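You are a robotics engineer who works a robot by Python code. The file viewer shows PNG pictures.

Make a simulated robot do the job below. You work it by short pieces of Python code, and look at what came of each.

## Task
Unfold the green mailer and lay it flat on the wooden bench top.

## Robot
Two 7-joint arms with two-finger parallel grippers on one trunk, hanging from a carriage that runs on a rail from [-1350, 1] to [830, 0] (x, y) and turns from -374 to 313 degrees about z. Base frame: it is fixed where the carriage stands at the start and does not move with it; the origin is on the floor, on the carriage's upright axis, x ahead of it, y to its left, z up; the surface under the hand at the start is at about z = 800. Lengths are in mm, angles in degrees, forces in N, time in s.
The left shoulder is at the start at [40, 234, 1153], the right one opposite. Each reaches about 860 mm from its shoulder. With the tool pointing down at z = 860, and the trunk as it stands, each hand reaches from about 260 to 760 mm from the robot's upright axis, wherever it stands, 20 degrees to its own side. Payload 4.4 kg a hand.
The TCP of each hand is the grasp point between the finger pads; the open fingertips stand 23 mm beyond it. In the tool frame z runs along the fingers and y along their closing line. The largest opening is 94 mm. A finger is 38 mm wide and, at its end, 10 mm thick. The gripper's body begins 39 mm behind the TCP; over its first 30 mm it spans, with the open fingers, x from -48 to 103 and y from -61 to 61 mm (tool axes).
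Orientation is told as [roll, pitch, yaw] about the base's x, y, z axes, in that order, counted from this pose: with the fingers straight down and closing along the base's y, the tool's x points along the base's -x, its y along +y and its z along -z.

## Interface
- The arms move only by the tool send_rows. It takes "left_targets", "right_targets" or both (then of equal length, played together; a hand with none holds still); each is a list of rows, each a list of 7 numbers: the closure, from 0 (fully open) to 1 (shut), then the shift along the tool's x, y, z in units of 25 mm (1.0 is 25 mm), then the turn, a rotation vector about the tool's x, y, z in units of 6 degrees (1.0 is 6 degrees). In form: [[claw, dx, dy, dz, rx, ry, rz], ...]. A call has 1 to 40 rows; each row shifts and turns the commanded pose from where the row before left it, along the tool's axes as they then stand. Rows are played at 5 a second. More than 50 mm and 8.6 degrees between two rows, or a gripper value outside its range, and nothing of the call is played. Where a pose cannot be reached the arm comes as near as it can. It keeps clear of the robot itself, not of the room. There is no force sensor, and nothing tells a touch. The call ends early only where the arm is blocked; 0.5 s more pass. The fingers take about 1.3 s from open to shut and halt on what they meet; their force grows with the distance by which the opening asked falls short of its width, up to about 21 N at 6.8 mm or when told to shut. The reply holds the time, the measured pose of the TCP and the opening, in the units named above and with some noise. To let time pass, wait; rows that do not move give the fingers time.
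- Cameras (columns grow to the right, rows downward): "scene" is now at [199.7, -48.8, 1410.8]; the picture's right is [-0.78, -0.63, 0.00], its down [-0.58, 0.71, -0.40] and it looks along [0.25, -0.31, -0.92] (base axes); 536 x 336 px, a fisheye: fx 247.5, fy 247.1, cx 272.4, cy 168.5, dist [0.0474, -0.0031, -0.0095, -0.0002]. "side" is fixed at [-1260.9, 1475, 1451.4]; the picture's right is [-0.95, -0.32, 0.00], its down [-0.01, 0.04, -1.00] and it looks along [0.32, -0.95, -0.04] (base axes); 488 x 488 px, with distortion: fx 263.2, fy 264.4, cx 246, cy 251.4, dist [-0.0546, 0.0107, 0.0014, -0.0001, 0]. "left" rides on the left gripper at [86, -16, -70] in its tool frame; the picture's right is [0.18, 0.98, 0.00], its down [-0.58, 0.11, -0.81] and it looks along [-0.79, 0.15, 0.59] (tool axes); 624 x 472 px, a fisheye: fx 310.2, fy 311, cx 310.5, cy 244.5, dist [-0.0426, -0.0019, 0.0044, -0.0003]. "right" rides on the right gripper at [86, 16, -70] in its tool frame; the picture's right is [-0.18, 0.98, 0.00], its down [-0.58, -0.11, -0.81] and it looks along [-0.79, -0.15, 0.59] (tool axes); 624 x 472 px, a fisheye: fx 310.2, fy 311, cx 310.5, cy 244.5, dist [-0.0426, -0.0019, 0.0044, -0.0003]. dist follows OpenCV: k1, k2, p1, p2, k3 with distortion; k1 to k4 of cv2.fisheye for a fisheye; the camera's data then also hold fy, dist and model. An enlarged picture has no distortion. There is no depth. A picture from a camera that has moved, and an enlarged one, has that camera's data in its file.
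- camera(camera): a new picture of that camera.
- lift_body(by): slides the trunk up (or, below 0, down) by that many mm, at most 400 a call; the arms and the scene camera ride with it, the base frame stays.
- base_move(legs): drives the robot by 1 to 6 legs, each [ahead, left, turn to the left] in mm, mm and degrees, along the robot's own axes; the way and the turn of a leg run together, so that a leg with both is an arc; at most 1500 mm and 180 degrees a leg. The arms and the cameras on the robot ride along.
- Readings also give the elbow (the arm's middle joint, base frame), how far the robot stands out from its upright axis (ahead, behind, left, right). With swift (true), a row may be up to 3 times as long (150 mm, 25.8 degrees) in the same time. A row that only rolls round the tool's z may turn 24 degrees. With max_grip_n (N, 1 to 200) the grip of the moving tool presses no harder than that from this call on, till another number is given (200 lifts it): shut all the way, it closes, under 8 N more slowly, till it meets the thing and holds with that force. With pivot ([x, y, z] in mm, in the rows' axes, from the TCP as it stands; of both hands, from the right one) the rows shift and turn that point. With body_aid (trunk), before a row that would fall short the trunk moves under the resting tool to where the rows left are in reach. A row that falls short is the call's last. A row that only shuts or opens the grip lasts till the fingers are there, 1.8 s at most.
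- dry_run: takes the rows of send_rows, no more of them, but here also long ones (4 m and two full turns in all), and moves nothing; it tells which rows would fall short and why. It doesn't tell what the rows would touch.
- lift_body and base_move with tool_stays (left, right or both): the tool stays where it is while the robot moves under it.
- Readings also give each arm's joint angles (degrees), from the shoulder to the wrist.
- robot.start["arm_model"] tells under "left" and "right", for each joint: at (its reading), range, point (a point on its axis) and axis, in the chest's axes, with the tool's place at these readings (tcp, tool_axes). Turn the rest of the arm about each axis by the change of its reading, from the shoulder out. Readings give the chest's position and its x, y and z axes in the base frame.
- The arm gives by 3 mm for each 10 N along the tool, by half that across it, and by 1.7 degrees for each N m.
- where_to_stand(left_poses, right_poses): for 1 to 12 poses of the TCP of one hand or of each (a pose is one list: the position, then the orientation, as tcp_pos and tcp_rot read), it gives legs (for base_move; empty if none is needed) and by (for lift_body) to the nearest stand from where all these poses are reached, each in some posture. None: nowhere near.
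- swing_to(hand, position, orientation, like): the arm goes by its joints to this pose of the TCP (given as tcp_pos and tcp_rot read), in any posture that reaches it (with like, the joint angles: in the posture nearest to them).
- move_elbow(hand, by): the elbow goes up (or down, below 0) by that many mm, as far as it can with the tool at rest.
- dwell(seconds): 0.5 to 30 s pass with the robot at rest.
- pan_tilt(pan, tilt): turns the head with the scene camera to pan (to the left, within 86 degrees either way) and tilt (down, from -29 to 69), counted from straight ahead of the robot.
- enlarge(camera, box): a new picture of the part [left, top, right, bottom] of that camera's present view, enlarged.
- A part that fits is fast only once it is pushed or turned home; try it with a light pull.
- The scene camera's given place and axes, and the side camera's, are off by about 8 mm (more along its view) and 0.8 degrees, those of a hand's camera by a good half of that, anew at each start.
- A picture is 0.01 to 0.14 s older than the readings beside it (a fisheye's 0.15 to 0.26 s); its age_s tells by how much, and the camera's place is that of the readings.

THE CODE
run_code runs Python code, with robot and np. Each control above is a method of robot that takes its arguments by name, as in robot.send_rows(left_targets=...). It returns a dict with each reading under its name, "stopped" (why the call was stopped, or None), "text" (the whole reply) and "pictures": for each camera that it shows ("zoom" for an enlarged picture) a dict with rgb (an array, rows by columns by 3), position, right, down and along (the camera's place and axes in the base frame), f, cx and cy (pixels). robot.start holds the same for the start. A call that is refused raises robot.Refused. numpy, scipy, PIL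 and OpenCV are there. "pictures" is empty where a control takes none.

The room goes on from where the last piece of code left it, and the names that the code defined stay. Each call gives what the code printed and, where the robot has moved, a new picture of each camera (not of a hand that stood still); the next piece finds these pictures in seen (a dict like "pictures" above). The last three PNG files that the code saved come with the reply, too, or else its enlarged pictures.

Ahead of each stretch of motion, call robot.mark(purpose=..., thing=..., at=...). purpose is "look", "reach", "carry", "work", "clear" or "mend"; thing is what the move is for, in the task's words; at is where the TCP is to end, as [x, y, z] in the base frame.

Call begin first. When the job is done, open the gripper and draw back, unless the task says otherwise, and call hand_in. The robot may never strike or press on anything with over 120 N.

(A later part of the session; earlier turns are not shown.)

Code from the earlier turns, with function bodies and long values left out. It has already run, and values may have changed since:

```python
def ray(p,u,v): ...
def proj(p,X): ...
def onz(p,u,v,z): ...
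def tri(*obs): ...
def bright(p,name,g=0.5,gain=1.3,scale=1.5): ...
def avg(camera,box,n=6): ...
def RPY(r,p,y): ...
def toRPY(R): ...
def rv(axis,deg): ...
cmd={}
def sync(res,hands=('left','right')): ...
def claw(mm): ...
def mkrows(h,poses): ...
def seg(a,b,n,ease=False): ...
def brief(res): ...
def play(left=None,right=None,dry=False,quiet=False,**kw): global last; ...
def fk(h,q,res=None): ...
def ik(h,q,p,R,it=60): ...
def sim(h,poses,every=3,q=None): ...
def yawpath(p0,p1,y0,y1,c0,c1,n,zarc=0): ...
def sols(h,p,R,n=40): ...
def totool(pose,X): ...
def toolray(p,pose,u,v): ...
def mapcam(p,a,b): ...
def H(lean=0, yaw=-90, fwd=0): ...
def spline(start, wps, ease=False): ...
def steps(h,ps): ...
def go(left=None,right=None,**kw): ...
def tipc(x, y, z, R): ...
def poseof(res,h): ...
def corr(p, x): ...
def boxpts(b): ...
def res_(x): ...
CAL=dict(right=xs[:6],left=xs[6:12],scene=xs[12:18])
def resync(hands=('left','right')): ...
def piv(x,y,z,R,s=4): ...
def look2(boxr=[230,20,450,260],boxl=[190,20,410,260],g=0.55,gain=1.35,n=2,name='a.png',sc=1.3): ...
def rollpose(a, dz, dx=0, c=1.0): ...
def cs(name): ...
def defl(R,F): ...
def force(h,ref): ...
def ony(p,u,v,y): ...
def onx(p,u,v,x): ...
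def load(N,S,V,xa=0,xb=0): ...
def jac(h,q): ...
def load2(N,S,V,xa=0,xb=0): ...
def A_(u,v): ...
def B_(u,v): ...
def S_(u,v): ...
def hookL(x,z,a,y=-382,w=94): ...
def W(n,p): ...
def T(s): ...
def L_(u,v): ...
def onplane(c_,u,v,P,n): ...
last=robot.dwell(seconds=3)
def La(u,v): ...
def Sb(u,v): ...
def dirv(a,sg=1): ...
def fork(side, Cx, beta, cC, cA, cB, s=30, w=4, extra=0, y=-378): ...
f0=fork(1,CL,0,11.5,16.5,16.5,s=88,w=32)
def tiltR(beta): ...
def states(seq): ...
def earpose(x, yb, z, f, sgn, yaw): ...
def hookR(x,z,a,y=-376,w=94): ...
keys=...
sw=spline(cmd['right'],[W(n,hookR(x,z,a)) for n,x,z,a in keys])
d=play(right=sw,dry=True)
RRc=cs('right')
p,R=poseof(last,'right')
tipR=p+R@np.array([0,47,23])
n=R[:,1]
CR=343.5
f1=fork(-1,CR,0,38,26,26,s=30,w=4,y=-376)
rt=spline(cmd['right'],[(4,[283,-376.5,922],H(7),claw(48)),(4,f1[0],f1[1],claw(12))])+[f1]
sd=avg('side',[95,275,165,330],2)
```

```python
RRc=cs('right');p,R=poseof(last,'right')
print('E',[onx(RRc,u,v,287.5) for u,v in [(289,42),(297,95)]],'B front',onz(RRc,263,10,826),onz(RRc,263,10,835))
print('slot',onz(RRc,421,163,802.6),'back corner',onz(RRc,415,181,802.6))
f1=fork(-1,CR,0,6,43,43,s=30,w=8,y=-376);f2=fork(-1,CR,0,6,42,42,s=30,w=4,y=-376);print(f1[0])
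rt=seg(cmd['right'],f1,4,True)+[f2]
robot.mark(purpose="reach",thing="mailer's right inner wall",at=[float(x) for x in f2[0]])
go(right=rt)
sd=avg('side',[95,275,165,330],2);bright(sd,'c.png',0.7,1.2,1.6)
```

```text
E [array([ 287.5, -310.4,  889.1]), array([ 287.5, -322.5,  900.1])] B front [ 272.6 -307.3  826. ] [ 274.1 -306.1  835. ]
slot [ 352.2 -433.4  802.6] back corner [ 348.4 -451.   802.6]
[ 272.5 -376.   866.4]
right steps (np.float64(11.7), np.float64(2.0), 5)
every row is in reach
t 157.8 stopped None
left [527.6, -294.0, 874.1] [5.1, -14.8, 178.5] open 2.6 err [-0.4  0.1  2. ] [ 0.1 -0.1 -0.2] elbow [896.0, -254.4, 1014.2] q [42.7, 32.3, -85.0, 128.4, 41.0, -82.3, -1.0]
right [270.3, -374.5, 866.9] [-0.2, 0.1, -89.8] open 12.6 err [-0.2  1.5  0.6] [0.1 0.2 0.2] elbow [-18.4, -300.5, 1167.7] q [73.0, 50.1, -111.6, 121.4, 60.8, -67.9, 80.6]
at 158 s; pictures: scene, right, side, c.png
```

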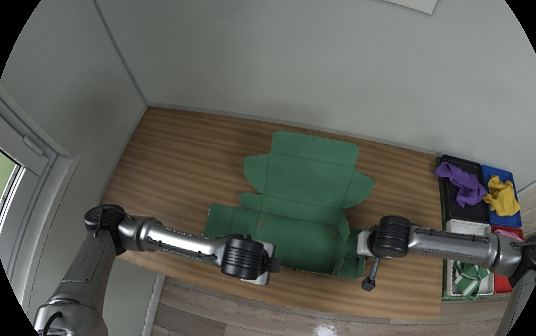

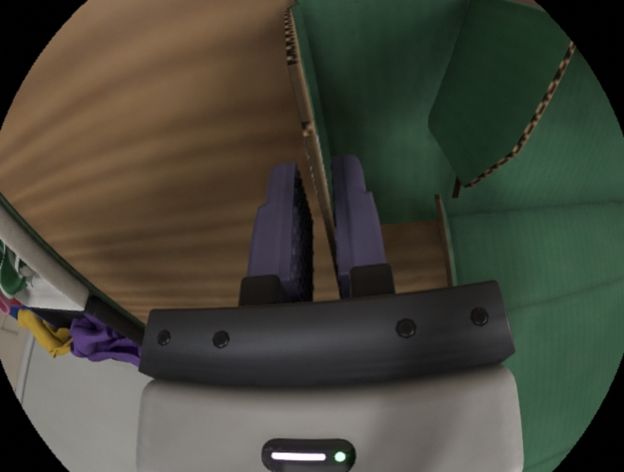

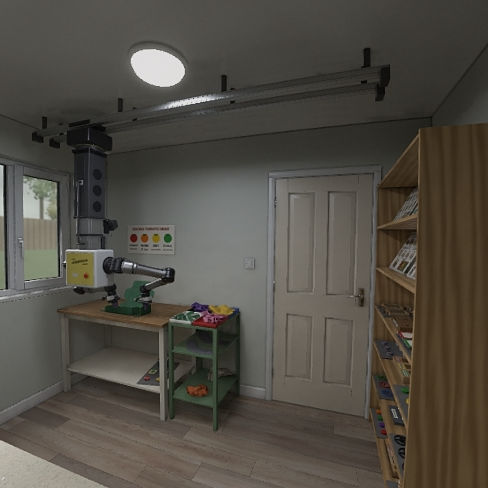

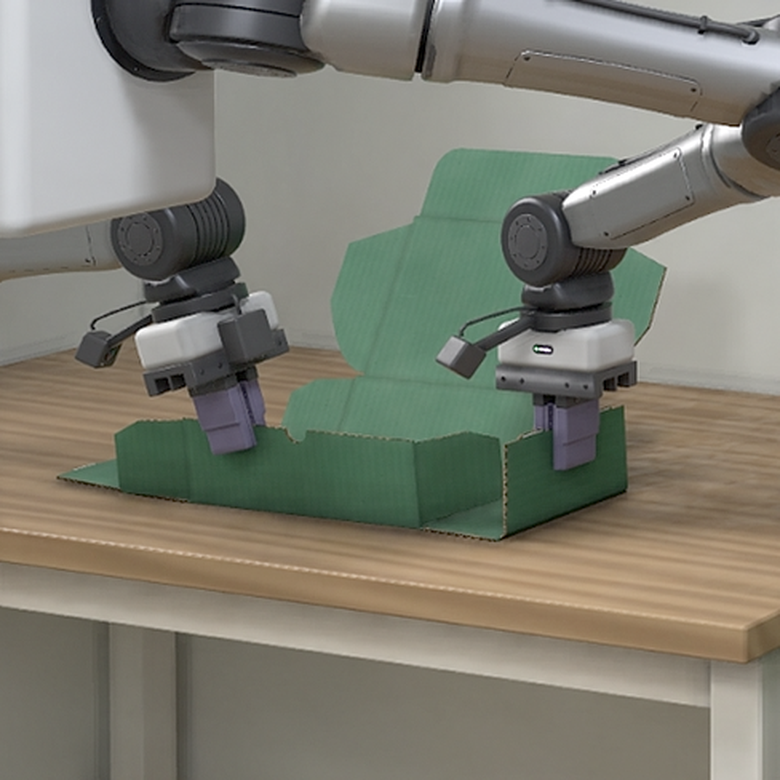

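```python
CR=344.0
pL0,RL0=np.array(cmd['left'][0]),cmd['left'][1].copy()
def tiltL(beta):
    Q=rv([0,1,0],beta);O=np.array([CR+238.5,0,800.]);return [O+Q@(pL0-O)+[0,0,9*(beta/17)**2],Q@RL0,1.]
def forkR(b,c_,a_,b_,e,w=4,s=28):
    f=fork(-1,CR,b,c_,a_,b_,s=s,w=w,extra=e,y=-376);f[0]=f[0]+[0,0,9*(b/17)**2];return f
ST=states([(0,0,3,43,43,0),(8,13,8,10,10,-2),(8,17,20,-21,-21,-4),(2,17,20,-21,-21,-4),(6,17,-20,2,2,0),(2,17,-20,2,2,0),(4,17,0,0,0,0)])
br=[forkR(*x) for x in ST];bl=[tiltL(x[0]) for x in ST]
first=forkR(0,3,43,43,0)
play(right=[first]+br,left=[tiltL(0)]+bl,dry=True);print(steps('right',[first]+br));sim('right',br,4)
robot.mark(purpose="work",thing="creases of the mailer's right side",at=[float(x) for x in br[17][0]])
play(right=[first,first,first]+br[:18],left=[tiltL(0)]*3+bl[:18])
sd=avg('side',[100,278,170,330],3);bright(sd,'c.png',0.7,1.2,1.8)
```

```text
every row is in reach
(np.float64(12.2), np.float64(7.9), 31)
0 [ 266.3 -376.   866.5] elbow [ -29.8 -286.9 1167.9] q [  72.3   53.3 -110.7  121.5   61.9  -62.3   77.3] e 0.0
4 [ 247.3 -376.   903.5] elbow [ -83.9 -213.6 1188.1] q [  70.4   67.6 -106.6  120.6   89.9  -37.3   44.6] e 0.0
8 [ 240.5 -376.   921.9] elbow [ -96.9 -178.6 1176.4] q [ 59.   72.1 -96.3 115.3 130.7 -33.4   2.8] e 0.0
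12 [ 238.1 -376.   920.8] elbow [ -86.1 -150.3 1112.7] q [ 30.   67.7 -69.5 103.5 164.  -50.4 -31.5] e 0.2
16 [ 242.7 -376.   918.5] elbow [ -54.5 -118.1 1040.3] q [ 10.8  57.2 -45.4  96.3 164.  -64.6 -31.3] e 0.2
20 [ 231.4 -376.   899. ] elbow [ -57.7 -119.2 1045.3] q [ 11.4  58.1 -46.8  94.4 160.9 -64.  -31. ] e 0.2
24 [ 228.4 -376.   877.1] elbow [ -57.  -122.2 1045.3] q [ 12.4  58.1 -48.7  92.8 157.1 -62.2 -30.4] e 0.1
28 [ 231.7 -376.   909.2] elbow [ -82.7 -127.6 1091.5] q [ 17.7  65.7 -52.5 104.2 147.7 -50.5 -18.7] e 0.0
29 [ 233.8 -376.   917. ] elbow [ -87.1 -130.1 1101.9] q [ 19.7  67.3 -53.8 106.8 144.4 -48.  -14.6] e 0.0
t 162.3 stopped None
left [549.6, -294.8, 898.3] [6.3, -31.7, 177.9] open 2.7 err [-1.8 -0.7  4.4] [-0.6 -0.2 -0.2] elbow [956.1, -216.9, 1031.8] q [39.1, 43.9, -79.9, 133.3, 44.4, -62.3, -7.3]
right [241.7, -375.5, 918.4] [98.5, 0.0, -90.0] open 4.9 err [-1.   0.5 -0.1] [0.  0.5 0. ] elbow [-55.8, -117.9, 1041.9] q [10.9, 57.3, -45.6, 96.3, 163.8, -64.5, -31.1]
at 162 s; pictures: scene, right, left, side, c.png
```

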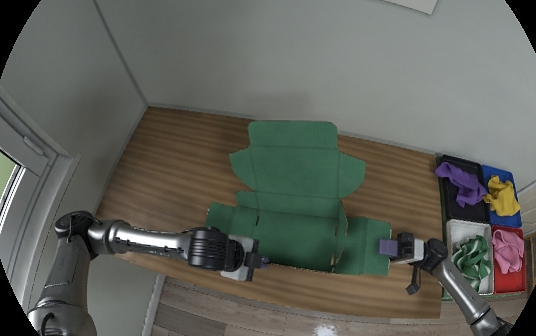

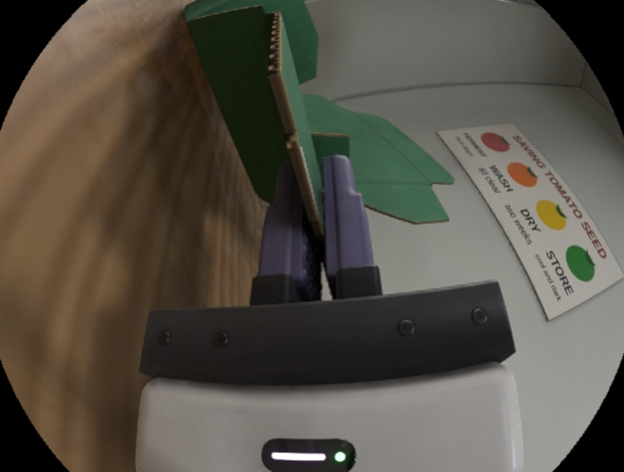

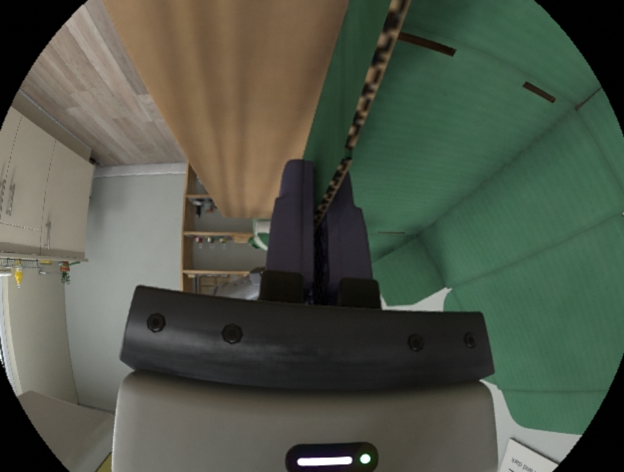

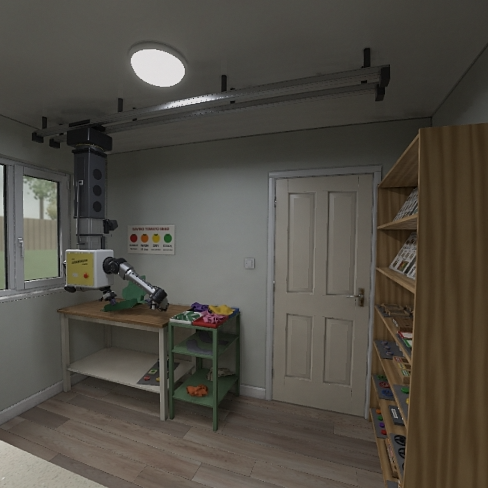

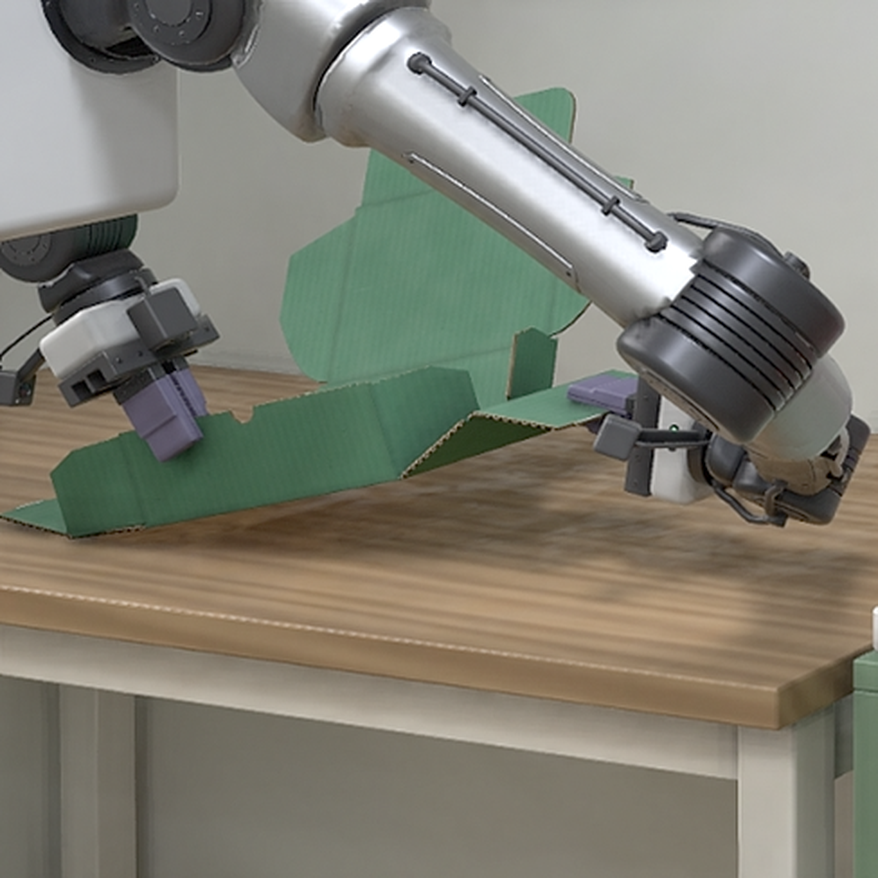

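```python
import inspect
print(cmd)
for i,(a,b) in enumerate(zip(br,bl)):
    print(i, np.round(a[0],1), np.round(toRPY(a[1]),1), round(a[2],3), np.round(b[0],1), np.round(toRPY(b[1]),1))
p=robot.camera(camera='scene')['pictures']['scene']
from PIL import Image
Image.fromarray(p['rgb']).resize((1072,672)).save('sc.png')
z=robot.enlarge(camera='side',box=[80,260,200,350])['pictures']['zoom']
Image.fromarray(z['rgb']).save('sd.png')
```

```text
{'left': [array([ 551.4, -294.1,  893.9]), array([[ 0.8,  0. , -0.5],
       [-0. , -1. , -0.1],
       [-0.5,  0.1, -0.8]]), 1.0], 'right': [array([ 242.7, -376. ,  918.5]), array([[ 0. , -0.2,  1. ],
       [ 1. ,  0. ,  0. ],
       [-0. ,  1. ,  0.2]]), 0.9574468085106383]}
0 [ 266.3 -376.   866.5] [  5.1   0.  -90. ] 0.957 [ 529.3 -294.1  873.2] [  5.2 -16.  178.7]
1 [ 261.7 -376.   874.7] [ 10.9   0.  -90. ] 0.957 [ 531.3 -294.1  874.7] [  5.2 -17.5 178.6]
2 [ 256.5 -376.   884.3] [ 18.1   0.  -90. ] 0.957 [ 533.7 -294.1  876.8] [  5.3 -19.4 178.6]
3 [ 251.5 -376.   894.2] [ 26.   0. -90.] 0.957 [ 536.5 -294.1  879.2] [  5.3 -21.4 178.6]
4 [ 247.3 -376.   903.5] [ 33.9   0.  -90. ] 0.957 [ 539.3 -294.1  881.7] [  5.4 -23.5 178.6]
5 [ 244.4 -376.   911.4] [ 41.1   0.  -90. ] 0.957 [ 541.9 -294.1  884.2] [  5.4 -25.4 178.6]
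6 [ 242.7 -376.   917.5] [ 46.9   0.  -90. ] 0.957 [ 544.1 -294.1  886.3] [  5.5 -26.9 178.6]
7 [ 241.8 -376.   921.6] [ 51.  -0. -90.] 0.957 [ 545.6 -294.1  887.8] [  5.5 -27.9 178.5]
8 [ 240.5 -376.   921.9] [ 54.9   0.  -90. ] 0.957 [ 546.  -294.1  888.3] [  5.5 -28.3 178.5]
9 [ 239.1 -376.   922.1] [ 60.5   0.  -90. ] 0.957 [ 546.7 -294.1  889. ] [  5.5 -28.7 178.5]
10 [ 238. -376.  922.] [ 67.4   0.  -90. ] 0.957 [ 547.6 -294.1  889.8] [  5.6 -29.3 178.5]
11 [ 237.6 -376.   921.5] [ 75.   0. -90.] 0.957 [ 548.5 -294.1  890.8] [  5.6 -29.9 178.5]
12 [ 238.1 -376.   920.8] [ 82.6  -0.  -90. ] 0.957 [ 549.4 -294.1  891.8] [  5.6 -30.6 178.5]
13 [ 239.5 -376.   919.9] [ 89.5  -0.  -90. ] 0.957 [ 550.3 -294.1  892.7] [  5.6 -31.1 178.5]
14 [ 241.2 -376.   919.1] [ 95.1  -0.  -90. ] 0.957 [ 550.9 -294.1  893.4] [  5.6 -31.6 178.5]
15 [ 242.7 -376.   918.5] [ 99.   0. -90.] 0.957 [ 551.4 -294.1  893.9] [  5.6 -31.9 178.5]
16 [ 242.7 -376.   918.5] [ 99.   0. -90.] 0.957 [ 551.4 -294.1  893.9] [  5.6 -31.9 178.5]
17 [ 242.7 -376.   918.5] [ 99.   0. -90.] 0.957 [ 551.4 -294.1  893.9] [  5.6 -31.9 178.5]
18 [ 239.4 -376.   914.3] [ 97.8   0.  -90. ] 0.957 [ 551.4 -294.1  893.9] [  5.6 -31.9 178.5]
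19 [ 235.2 -376.   907.6] [ 96.1  -0.  -90. ] 0.957 [ 551.4 -294.1  893.9] [  5.6 -31.9 178.5]
20 [ 231.4 -376.   899. ] [ 94.  -0. -90.] 0.957 [ 551.4 -294.1  893.9] [  5.6 -31.9 178.5]
21 [ 229.1 -376.   890.1] [ 91.9  -0.  -90. ] 0.957 [ 551.4 -294.1  893.9] [  5.6 -31.9 178.5]
22 [ 228.3 -376.   882.3] [ 90.2   0.  -90. ] 0.957 [ 551.4 -294.1  893.9] [  5.6 -31.9 178.5]
23 [ 228.4 -376.   877.1] [ 89.  -0. -90.] 0.957 [ 551.4 -294.1  893.9] [  5.6 -31.9 178.5]
24 [ 228.4 -376.   877.1] [ 89.  -0. -90.] 0.957 [ 551.4 -294.1  893.9] [  5.6 -31.9 178.5]
25 [ 228.4 -376.   877.1] [ 89.  -0. -90.] 0.957 [ 551.4 -294.1  893.9] [  5.6 -31.9 178.5]
26 [ 228.5 -376.   885.1] [ 85.8  -0.  -90. ] 0.957 [ 551.4 -294.1  893.9] [  5.6 -31.9 178.5]
27 [ 229.5 -376.   897.3] [ 81.   0. -90.] 0.957 [ 551.4 -294.1  893.9] [  5.6 -31.9 178.5]
28 [ 231.7 -376.   909.2] [ 76.2   0.  -90. ] 0.957 [ 551.4 -294.1  893.9] [  5.6 -31.9 178.5]
29 [ 233.8 -376.   917. ] [ 73.  -0. -90.] 0.957 [ 551.4 -294.1  893.9] [  5.6 -31.9 178.5]
at 162 s; pictures: sc.png, sd.png
```

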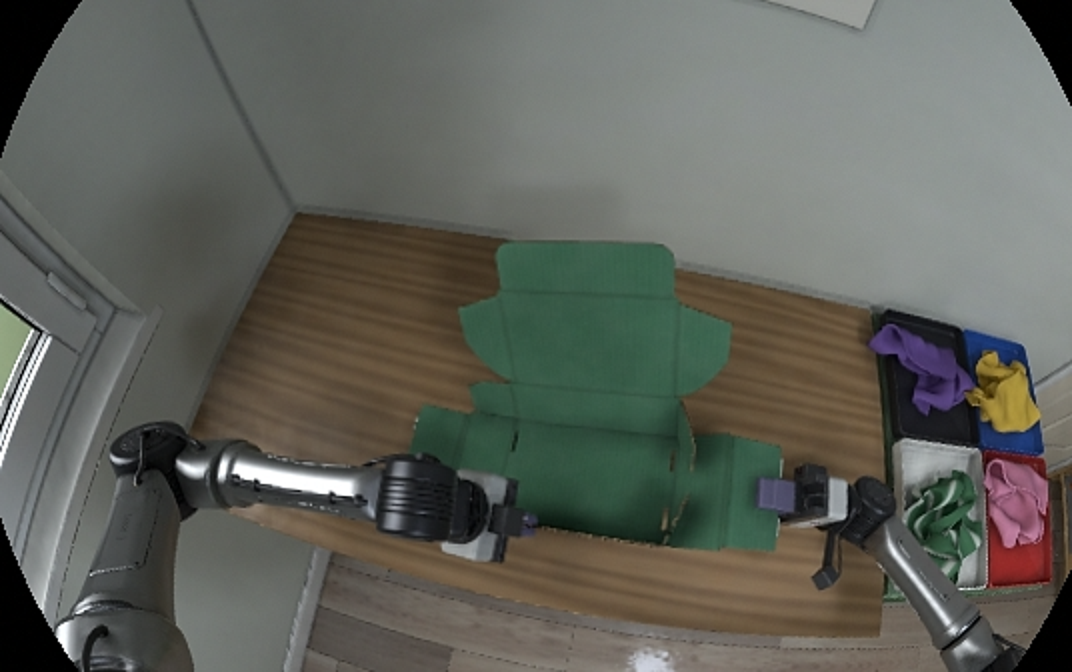

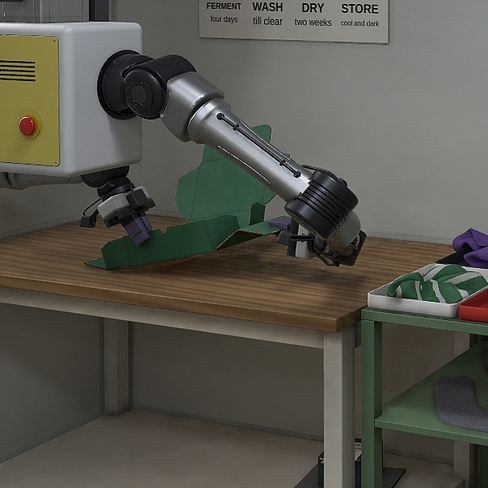

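```python
robot.mark(purpose='work',thing='right side of the green mailer',at=[228,-376,877])
r=play(right=br[18:26],left=bl[18:26])
z=avg('side',[80,260,200,350],3);bright(z,'sd.png',0.7,1.2,1.5)
```

```text
t 164.0 stopped None
left [551.1, -295.2, 896.6] [6.0, -31.2, 178.3] open 2.7 err [-0.3 -1.1  2.7] [-0.3 -0.7  0. ] elbow [954.1, -215.3, 1032.6] q [39.2, 43.6, -80.0, 133.0, 44.5, -62.8, -7.1]
right [228.6, -374.0, 878.0] [88.6, 0.3, -89.8] open 3.3 err [0.2 2.  0.9] [0.3 0.4 0.2] elbow [-43.5, -102.7, 1024.0] q [5.8, 54.3, -37.5, 93.0, 149.0, -64.7, -23.9]
at 164 s; pictures: scene, right, side, sd.png
```

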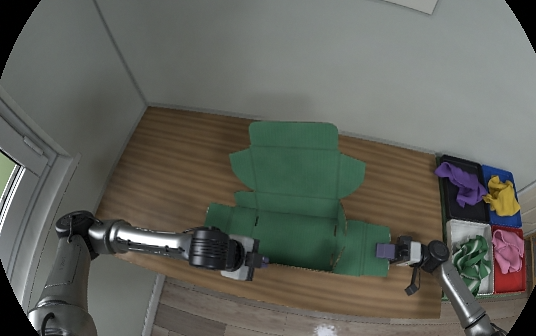

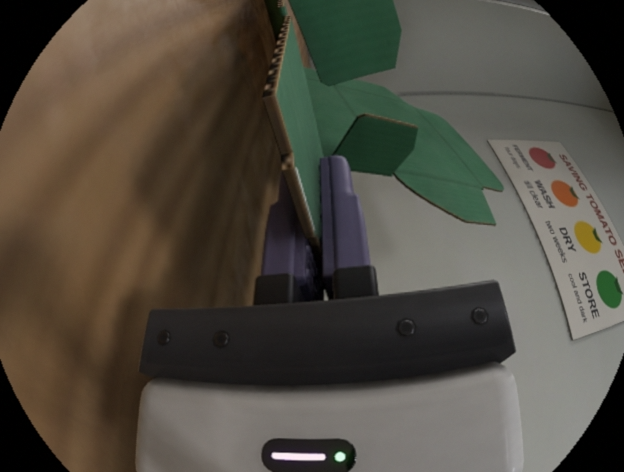

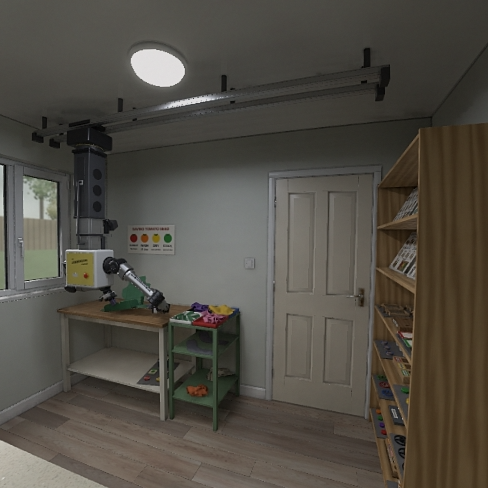

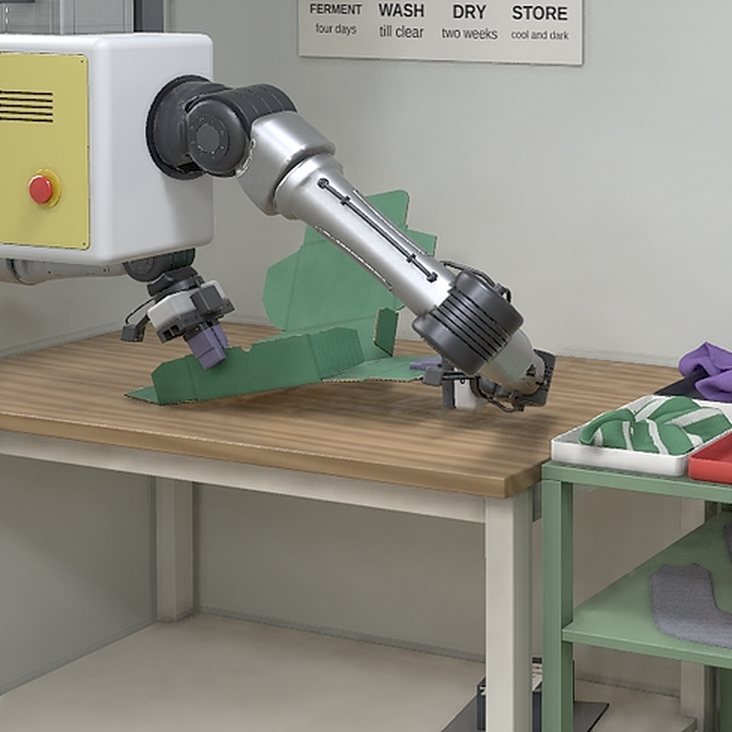

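```python
robot.mark(purpose='clear',thing='right side of the green mailer',at=[234,-376,917])
rows=[[p[0],p[1],c] for p,c in zip(br[26:],[claw(4),claw(12),claw(24),claw(36)])]+[forkR(17,0,0,0,0,w=44)]*2
r=play(right=rows)
z=avg('side',[100,278,170,330],5);bright(z,'sd.png',0.7,1.2,1.7)
```

```text
t 165.3 stopped None
left [551.4, -294.6, 896.8] [5.7, -31.5, 178.3] open 2.7 err [-0.  -0.5  2.9] [-0.1 -0.4 -0.1] elbow [958.1, -216.1, 1033.4] q [39.3, 43.7, -79.9, 132.9, 45.0, -62.4, -7.4]
right [233.5, -375.8, 916.9] [72.9, 0.3, -90.2] open 44.1 err [-0.3  0.2 -0.1] [ 0.3  0.1 -0.2] elbow [-81.4, -112.7, 1078.5] q [10.9, 63.9, -41.4, 106.9, 137.0, -51.4, -8.4]
at 165 s; pictures: scene, right, side, sd.png
```

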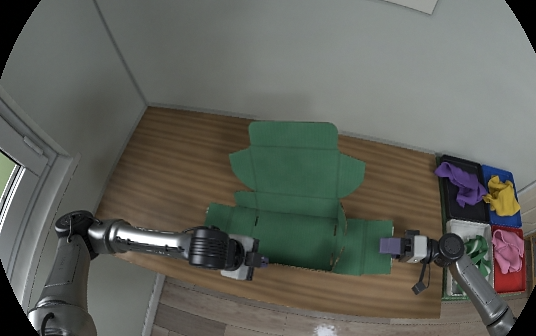

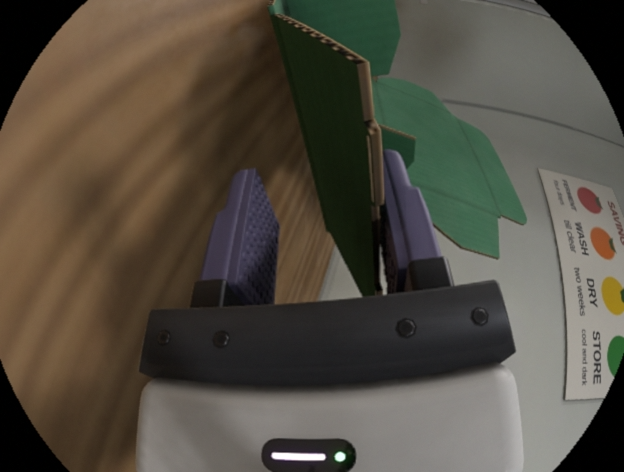

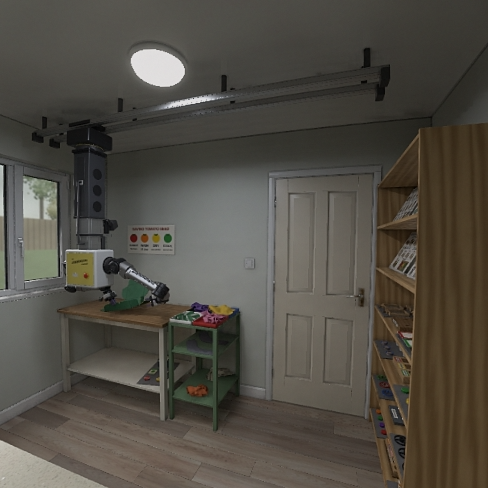

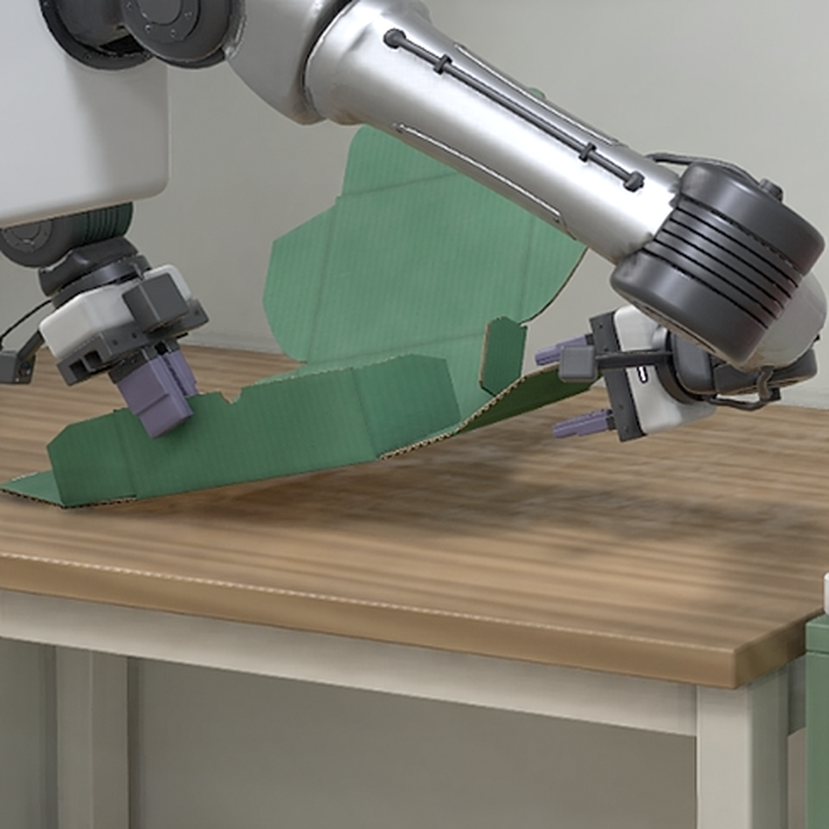

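```python
print(CAL)
z=avg('side',[118,290,158,320],8);bright(z,'sd.png',0.7,1.2,2)
print(z['rgb'].shape)
zs=corr(z,CAL['side']) if 'side' in CAL else z
z2=avg('scene',[300,190,420,290],6);bright(z2,'sc.png',0.7,1.2,2);print(z2['rgb'].shape)
```

```text
{'right': array([-5.1,  0.4, -1. , -0.2,  0.4,  0.4]), 'left': array([ 0. ,  2.3, -1. ,  0.2, -0.1, -0.1]), 'scene': array([ 1.5, -0.2,  3.6,  0.3, -0.2, -0.3])}
(488, 488, 3)
(536, 536, 3)
at 165 s; pictures: sd.png, sc.png
```

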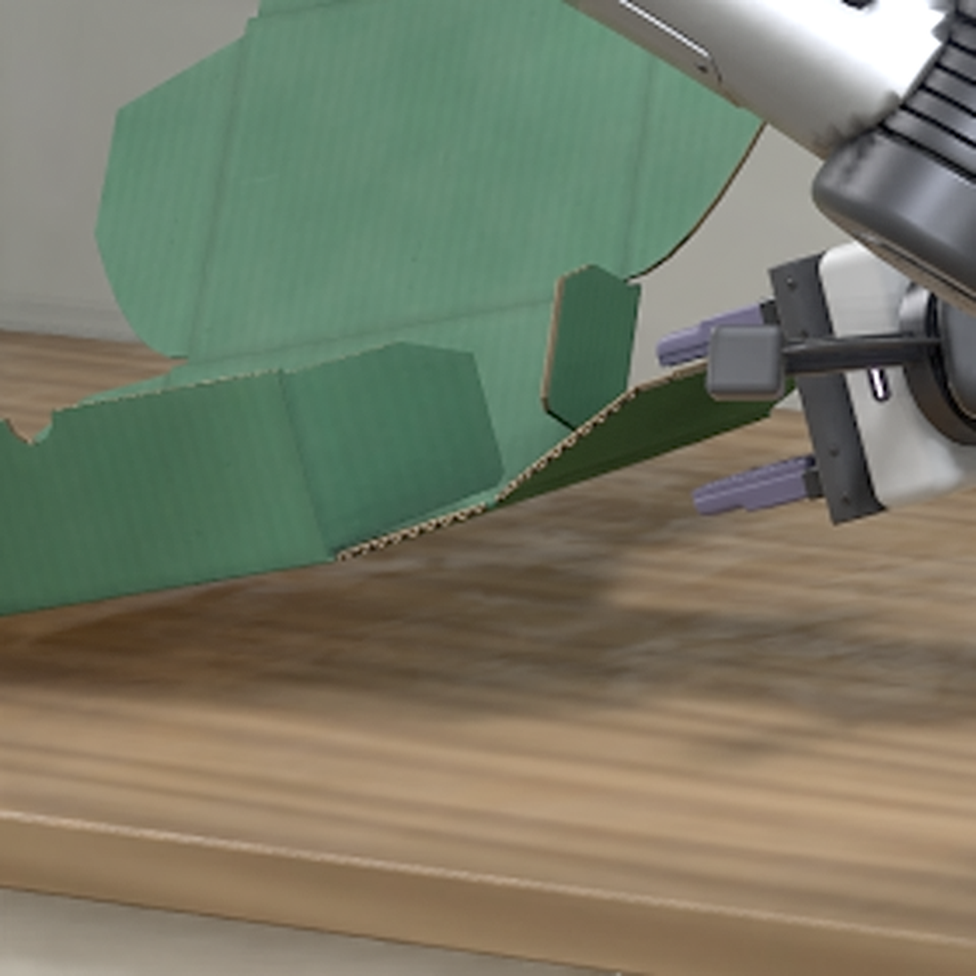

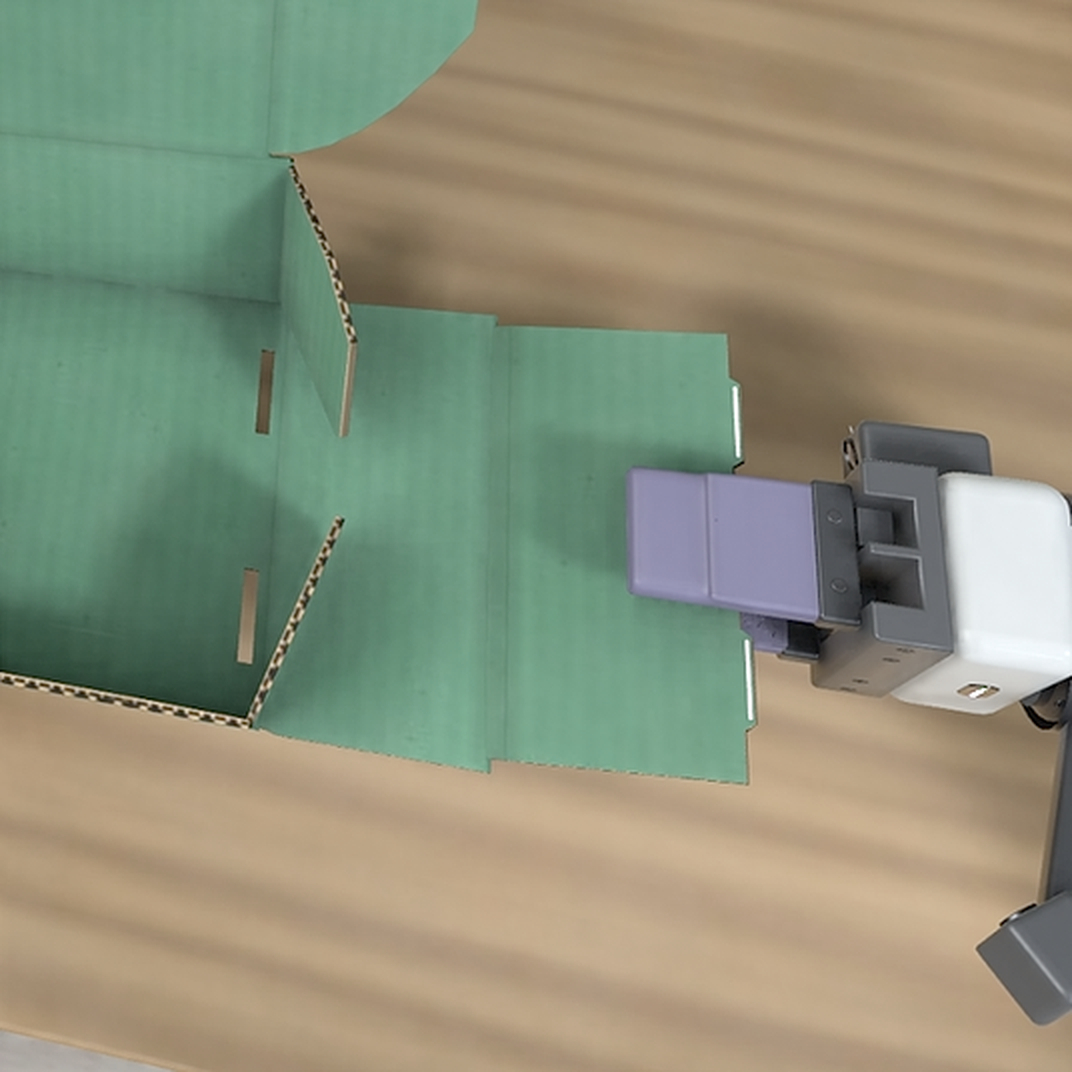

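```python
pts={'base0':(0,614),'C':(338,560),'A':(487,508),'B':(500,500),'tip':(637,391)}
sc_=corr(z2,CAL['scene'])
T={}
for k,(a,b) in {'A':((487,508),(490,772)),'tip':((637,391),(748,783)),'earhinge':((283,371),(250,724))}.items():
    T[k]=tri(z,(a[0]/2,a[1]/2),sc_,(b[0]/2,b[1]/2)) if False else None
for y in (-302,-280,-320):
    P={k:ony(z,u/2,v/2,y) for k,(u,v) in pts.items()}
    P['tip']=ony(z,637/2,391/2,y-3.5);P['B']=ony(z,250,250,y-3.5)
    print(y,{k:np.round(v,1) for k,v in P.items()})
    ks=list(P)
    for a,b in zip(ks[:-1],ks[1:]):
        d=P[b]-P[a];print(a,b,round(np.hypot(d[0],d[2]),1),round(np.degrees(np.arctan2(d[2],-d[0])),1))
pr=corr(robot.camera(camera='right')['pictures']['right'],CAL['right'])
print(forkR(17,0,0,0,0), cmd['right'])
```

```text
-302 {'base0': array([ 525.5, -302. ,  853.2]), 'C': array([ 371.3, -302. ,  885.8]), 'A': array([ 305.3, -302. ,  909.8]), 'B': array([ 302.6, -305.5,  912.1]), 'tip': array([ 242.7, -305.5,  955.5])}
base0 C 157.6 11.9
C A 70.3 20.0
A B 3.5 40.4
B tip 74.0 35.9
-280 {'base0': array([ 503.4, -280. ,  860.6]), 'C': array([ 351.1, -280. ,  892.8]), 'A': array([ 285.9, -280. ,  916.5]), 'B': array([ 283.3, -283.5,  918.7]), 'tip': array([ 224.1, -283.5,  961.6])}
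base0 C 155.7 11.9
C A 69.4 20.0
A B 3.4 40.7
B tip 73.1 35.9
-320 {'base0': array([ 543.6, -320. ,  847.1]), 'C': array([ 387.8, -320. ,  880.1]), 'A': array([ 321.1, -320. ,  904.3]), 'B': array([ 318.4, -323.5,  906.6]), 'tip': array([ 257.9, -323.5,  950.5])}
base0 C 159.2 11.9
C A 71.0 20.0
A B 3.5 40.2
B tip 74.8 35.9
[array([ 233.8, -376. ,  917. ]), array([[-0. ,  0.3,  1. ],
       [ 1. ,  0. ,  0. ],
       [-0. ,  1. , -0.3]]), 0.9574468085106383] [array([ 233.8, -376. ,  917. ]), array([[-0. ,  0.3,  1. ],
       [ 1. ,  0. ,  0. ],
       [-0. ,  1. , -0.3]]), 0.5319148936170213]
at 165 s; pictures: none, as the robot has not moved
```

```python
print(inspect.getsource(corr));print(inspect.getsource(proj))
R=RPY(*last['right_tcp_rot']);p0=np.array(last['right_tcp_pos'])
up=p0+23*R[:,2]+27*R[:,1]+19*R[:,0];lo=p0+23*R[:,2]-27*R[:,1]+19*R[:,0]
print(up,lo,np.array(proj(z,up))*2,np.array(proj(z,lo))*2)
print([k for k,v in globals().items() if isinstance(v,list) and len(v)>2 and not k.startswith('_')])
for k in ('seq','seqL','seqR','S','st'):
    if k in globals(): print(k,globals()[k])
```

```text
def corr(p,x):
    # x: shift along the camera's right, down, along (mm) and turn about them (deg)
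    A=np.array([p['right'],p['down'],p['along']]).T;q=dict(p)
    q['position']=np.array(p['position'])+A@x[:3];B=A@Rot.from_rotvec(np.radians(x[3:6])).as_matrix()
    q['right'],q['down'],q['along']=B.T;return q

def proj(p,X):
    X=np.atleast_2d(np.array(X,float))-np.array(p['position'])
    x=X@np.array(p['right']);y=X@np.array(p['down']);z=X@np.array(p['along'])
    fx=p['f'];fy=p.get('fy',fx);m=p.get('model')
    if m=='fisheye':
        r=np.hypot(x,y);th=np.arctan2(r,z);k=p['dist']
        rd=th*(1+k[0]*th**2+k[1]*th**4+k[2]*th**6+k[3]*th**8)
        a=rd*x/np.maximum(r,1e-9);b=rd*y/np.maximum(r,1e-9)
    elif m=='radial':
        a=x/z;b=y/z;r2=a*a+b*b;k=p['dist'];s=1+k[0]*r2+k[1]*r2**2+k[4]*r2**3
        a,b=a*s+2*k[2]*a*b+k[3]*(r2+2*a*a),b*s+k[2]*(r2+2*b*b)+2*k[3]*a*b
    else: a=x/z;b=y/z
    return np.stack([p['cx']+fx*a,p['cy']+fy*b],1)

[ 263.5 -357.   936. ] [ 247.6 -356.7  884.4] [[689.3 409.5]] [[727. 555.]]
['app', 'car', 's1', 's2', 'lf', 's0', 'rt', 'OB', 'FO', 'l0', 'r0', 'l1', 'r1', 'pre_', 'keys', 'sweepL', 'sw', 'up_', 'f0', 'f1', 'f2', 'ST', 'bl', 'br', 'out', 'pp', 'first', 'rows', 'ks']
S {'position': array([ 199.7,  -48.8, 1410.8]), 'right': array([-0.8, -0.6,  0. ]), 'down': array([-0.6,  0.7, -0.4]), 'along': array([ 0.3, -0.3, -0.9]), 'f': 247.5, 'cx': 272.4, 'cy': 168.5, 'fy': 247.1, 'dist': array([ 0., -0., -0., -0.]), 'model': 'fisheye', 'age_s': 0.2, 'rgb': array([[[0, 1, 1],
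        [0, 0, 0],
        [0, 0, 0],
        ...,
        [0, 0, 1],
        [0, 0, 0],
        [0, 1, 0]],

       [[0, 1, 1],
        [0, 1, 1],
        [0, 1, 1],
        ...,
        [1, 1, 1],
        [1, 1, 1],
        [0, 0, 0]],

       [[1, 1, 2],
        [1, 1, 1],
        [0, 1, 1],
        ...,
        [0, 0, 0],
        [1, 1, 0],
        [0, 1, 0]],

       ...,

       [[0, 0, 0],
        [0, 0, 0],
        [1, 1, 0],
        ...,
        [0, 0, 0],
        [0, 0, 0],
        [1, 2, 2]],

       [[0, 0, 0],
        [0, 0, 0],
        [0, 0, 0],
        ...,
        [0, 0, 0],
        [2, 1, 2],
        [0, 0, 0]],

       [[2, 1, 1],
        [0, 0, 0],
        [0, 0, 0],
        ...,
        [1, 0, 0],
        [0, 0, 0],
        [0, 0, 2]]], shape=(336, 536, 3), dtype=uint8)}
at 165 s; pictures: none, as the robot has not moved
```

```python
from scipy.optimize import least_squares
def rs(x):
    q=corr(z,np.r_[0,0,0,x[0],x[1],0]);return np.r_[proj(q,up)[0]*2-[659,356],proj(q,lo)[0]*2-[696,503]]
s_=least_squares(rs,[0,0]);print(s_.x,s_.fun)
CAL['side']=np.r_[0,0,0,s_.x[0],s_.x[1],0]
zs=corr(z,CAL['side'])
for k,(a,b) in {'A':((487,508),(490,772)),'tip':((637,391),(748,783)),'earhinge':((283,371),(250,724)),'fearTop':((403,343),(340,520)),'bearhinge':((640,284),(291,158))}.items():
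    print(k,tri((zs,a[0]/2,a[1]/2),(sc_,b[0]/2,b[1]/2)))
P={k:ony(zs,u/2,v/2,-303) for k,(u,v) in pts.items()};print(P)
print(np.round(ST,1))
for q in (f0,f1,f2): print(np.round(q[0],1),np.round(toRPY(q[1]),1))
```

```text
[-0.5  0.3] [-0.7  0.9  0.7 -0.9]
A (array([ 290. , -303.3,  893. ]), array([2.7, 2.7]))
tip (array([ 230.5, -310.4,  938.1]), array([2.9, 2.9]))
earhinge (array([ 374.6, -297.5,  936.4]), array([1.4, 1.4]))
fearTop (array([ 359.9, -354.5,  939.5]), array([11.4, 11.4]))
bearhinge (array([ 375.1, -485.1,  929.3]), array([2.3, 2.3]))
{'base0': array([ 512.3, -303. ,  834.7]), 'C': array([ 358.9, -303. ,  867.6]), 'A': array([ 293.1, -303. ,  891.7]), 'B': array([ 287.4, -303. ,  895. ]), 'tip': array([ 227.7, -303. ,  938.5])}
[[  1.1   3.4  40.3  40.3  -0.2]
 [  2.6   4.   36.5  36.5  -0.4]
 [  4.4   4.7  31.7  31.7  -0.7]
 [  6.5   5.5  26.5  26.5  -1. ]
 [  8.6   6.3  21.3  21.3  -1.3]
 [ 10.4   7.   16.5  16.5  -1.6]
 [ 11.9   7.6  12.7  12.7  -1.8]
 [ 13.    8.   10.   10.   -2. ]
 [ 13.3   9.    7.5   7.5  -2.2]
 [ 13.8  10.4   3.9   3.9  -2.4]
 [ 14.4  12.1  -0.6  -0.6  -2.7]
 [ 15.   14.   -5.5  -5.5  -3. ]
 [ 15.6  15.9 -10.4 -10.4  -3.3]
 [ 16.2  17.6 -14.9 -14.9  -3.6]
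 [ 16.7  19.  -18.5 -18.5  -3.8]
 [ 17.   20.  -21.  -21.   -4. ]
 [ 17.   20.  -21.  -21.   -4. ]
 [ 17.   20.  -21.  -21.   -4. ]
 [ 17.   15.3 -18.3 -18.3  -3.5]
 [ 17.    8.3 -14.3 -14.3  -2.8]
 [ 17.    0.   -9.5  -9.5  -2. ]
 [ 17.   -8.3  -4.7  -4.7  -1.2]
 [ 17.  -15.3  -0.7  -0.7  -0.5]
 [ 17.  -20.    2.    2.    0. ]
 [ 17.  -20.    2.    2.    0. ]
 [ 17.  -20.    2.    2.    0. ]
 [ 17.  -16.    1.6   1.6   0. ]
 [ 17.  -10.    1.    1.    0. ]
 [ 17.   -4.    0.4   0.4   0. ]
 [ 17.    0.    0.    0.    0. ]]
[ 738.  -378.   895.9] [-45.5   0.  -90. ]
[ 272.5 -376.   866.4] [ -2.   0. -90.]
[ 270.5 -376.   866.3] [  0.   0. -90.]
at 165 s; pictures: none, as the robot has not moved
```

```python
zl=avg('side',[94,298,124,320],8);bright(zl,'sd.png',0.7,1.2,2)
zl=corr(zl,CAL['side'])
pl=robot.camera(camera='left')['pictures']['left'];bright(pl,'l.png',0.6,1.3,1.5)
z3=avg('scene',[185,160,295,290],4);bright(z3,'sc.png',0.7,1.2,1.6)
```

```text
at 165 s; pictures: sd.png, l.png, sc.png
```

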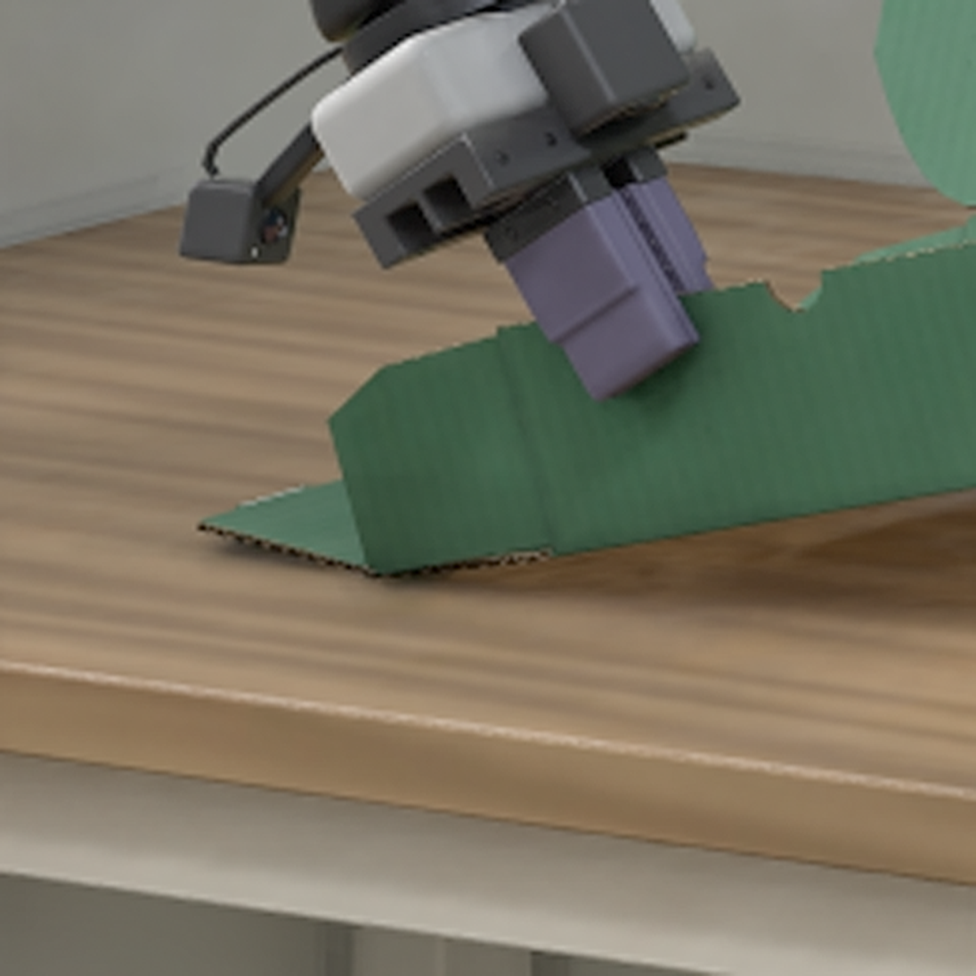

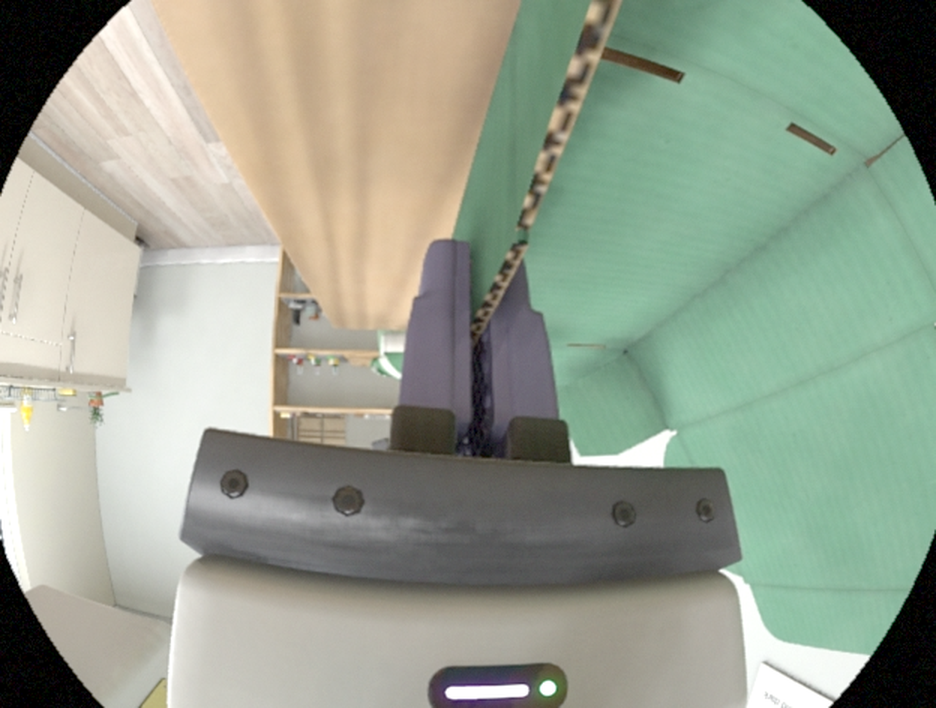

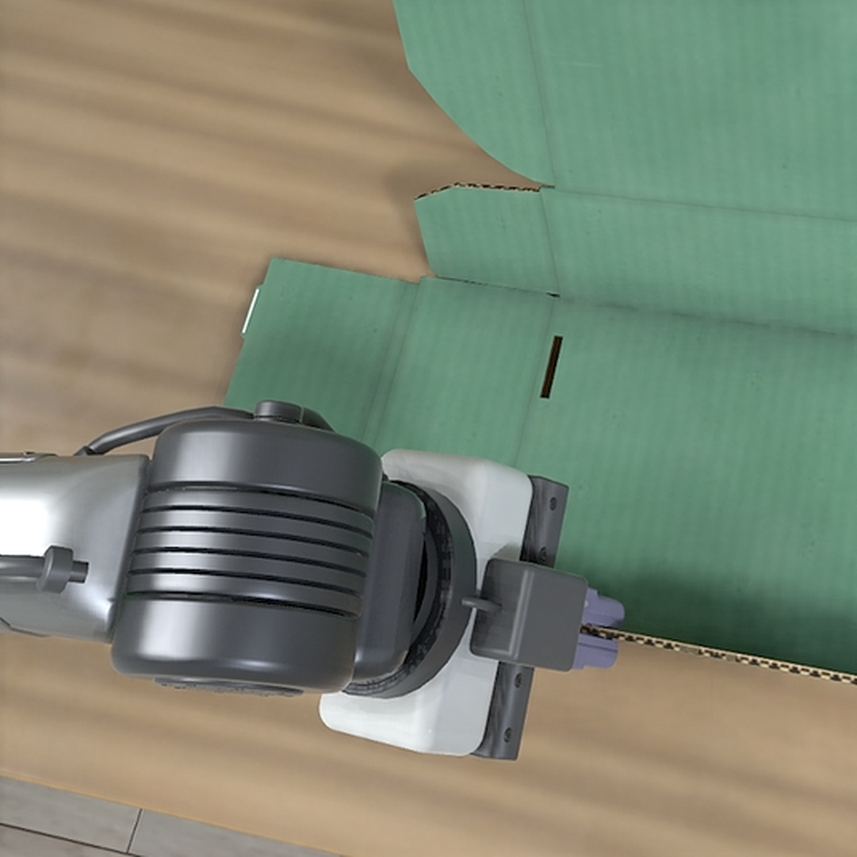

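```python
E=ony(zl,375/2,574/2,-302);print('E',E,'Lcrease',ony(zl,552/2,553/2,-302),'Ltip',ony(zl,200/2,527/2,-305.5))
am=robot.start['arm_model']['right'];print(am if not isinstance(am,dict) else {k:(v if k!='joints' else None) for k,v in am.items()})
```

```text
E [ 659.1 -302.   805.4] Lcrease [ 590.  -302.   817.9] Ltip [ 731.9 -305.5  812.6]
{'at': [-2.88, 84.43, 25.94, 111.32, 93.17, -113.48, 20.53], 'range': [[-66.0, 170.0], [-23.0, 147.0], [-147.0, 147.0], [2.0, 144.0], [-164.0, 164.0], [-115.0, 115.0], [-172.0, 172.0]], 'point': [[40.0, -161.4, 0.0], [40.0, -234.4, 0.0], [39.5, -346.2, -10.9], [66.9, -608.4, -24.1], [166.7, -604.3, 19.0], [356.8, -533.0, 107.1], [356.8, -533.0, 52.1]], 'axis': [[0.0, -1.0, 0.0], [-0.9987, 0.0, 0.0503], [-0.0049, -0.9953, -0.097], [-0.3918, -0.0873, 0.9159], [0.8588, 0.3224, 0.3982], [0.3512, -0.9363, 0.0005], [-0.0001, -0.0006, -1.0]], 'slides': [False, False, False, False, False, False, False], 'tcp': [356.8, -533.1, -54.9], 'tool_axes': [[-1.0, -0.0006, 0.0001], [-0.0006, 1.0, -0.0006], [-0.0001, -0.0006, -1.0]]}
at 165 s; pictures: none, as the robot has not moved
```

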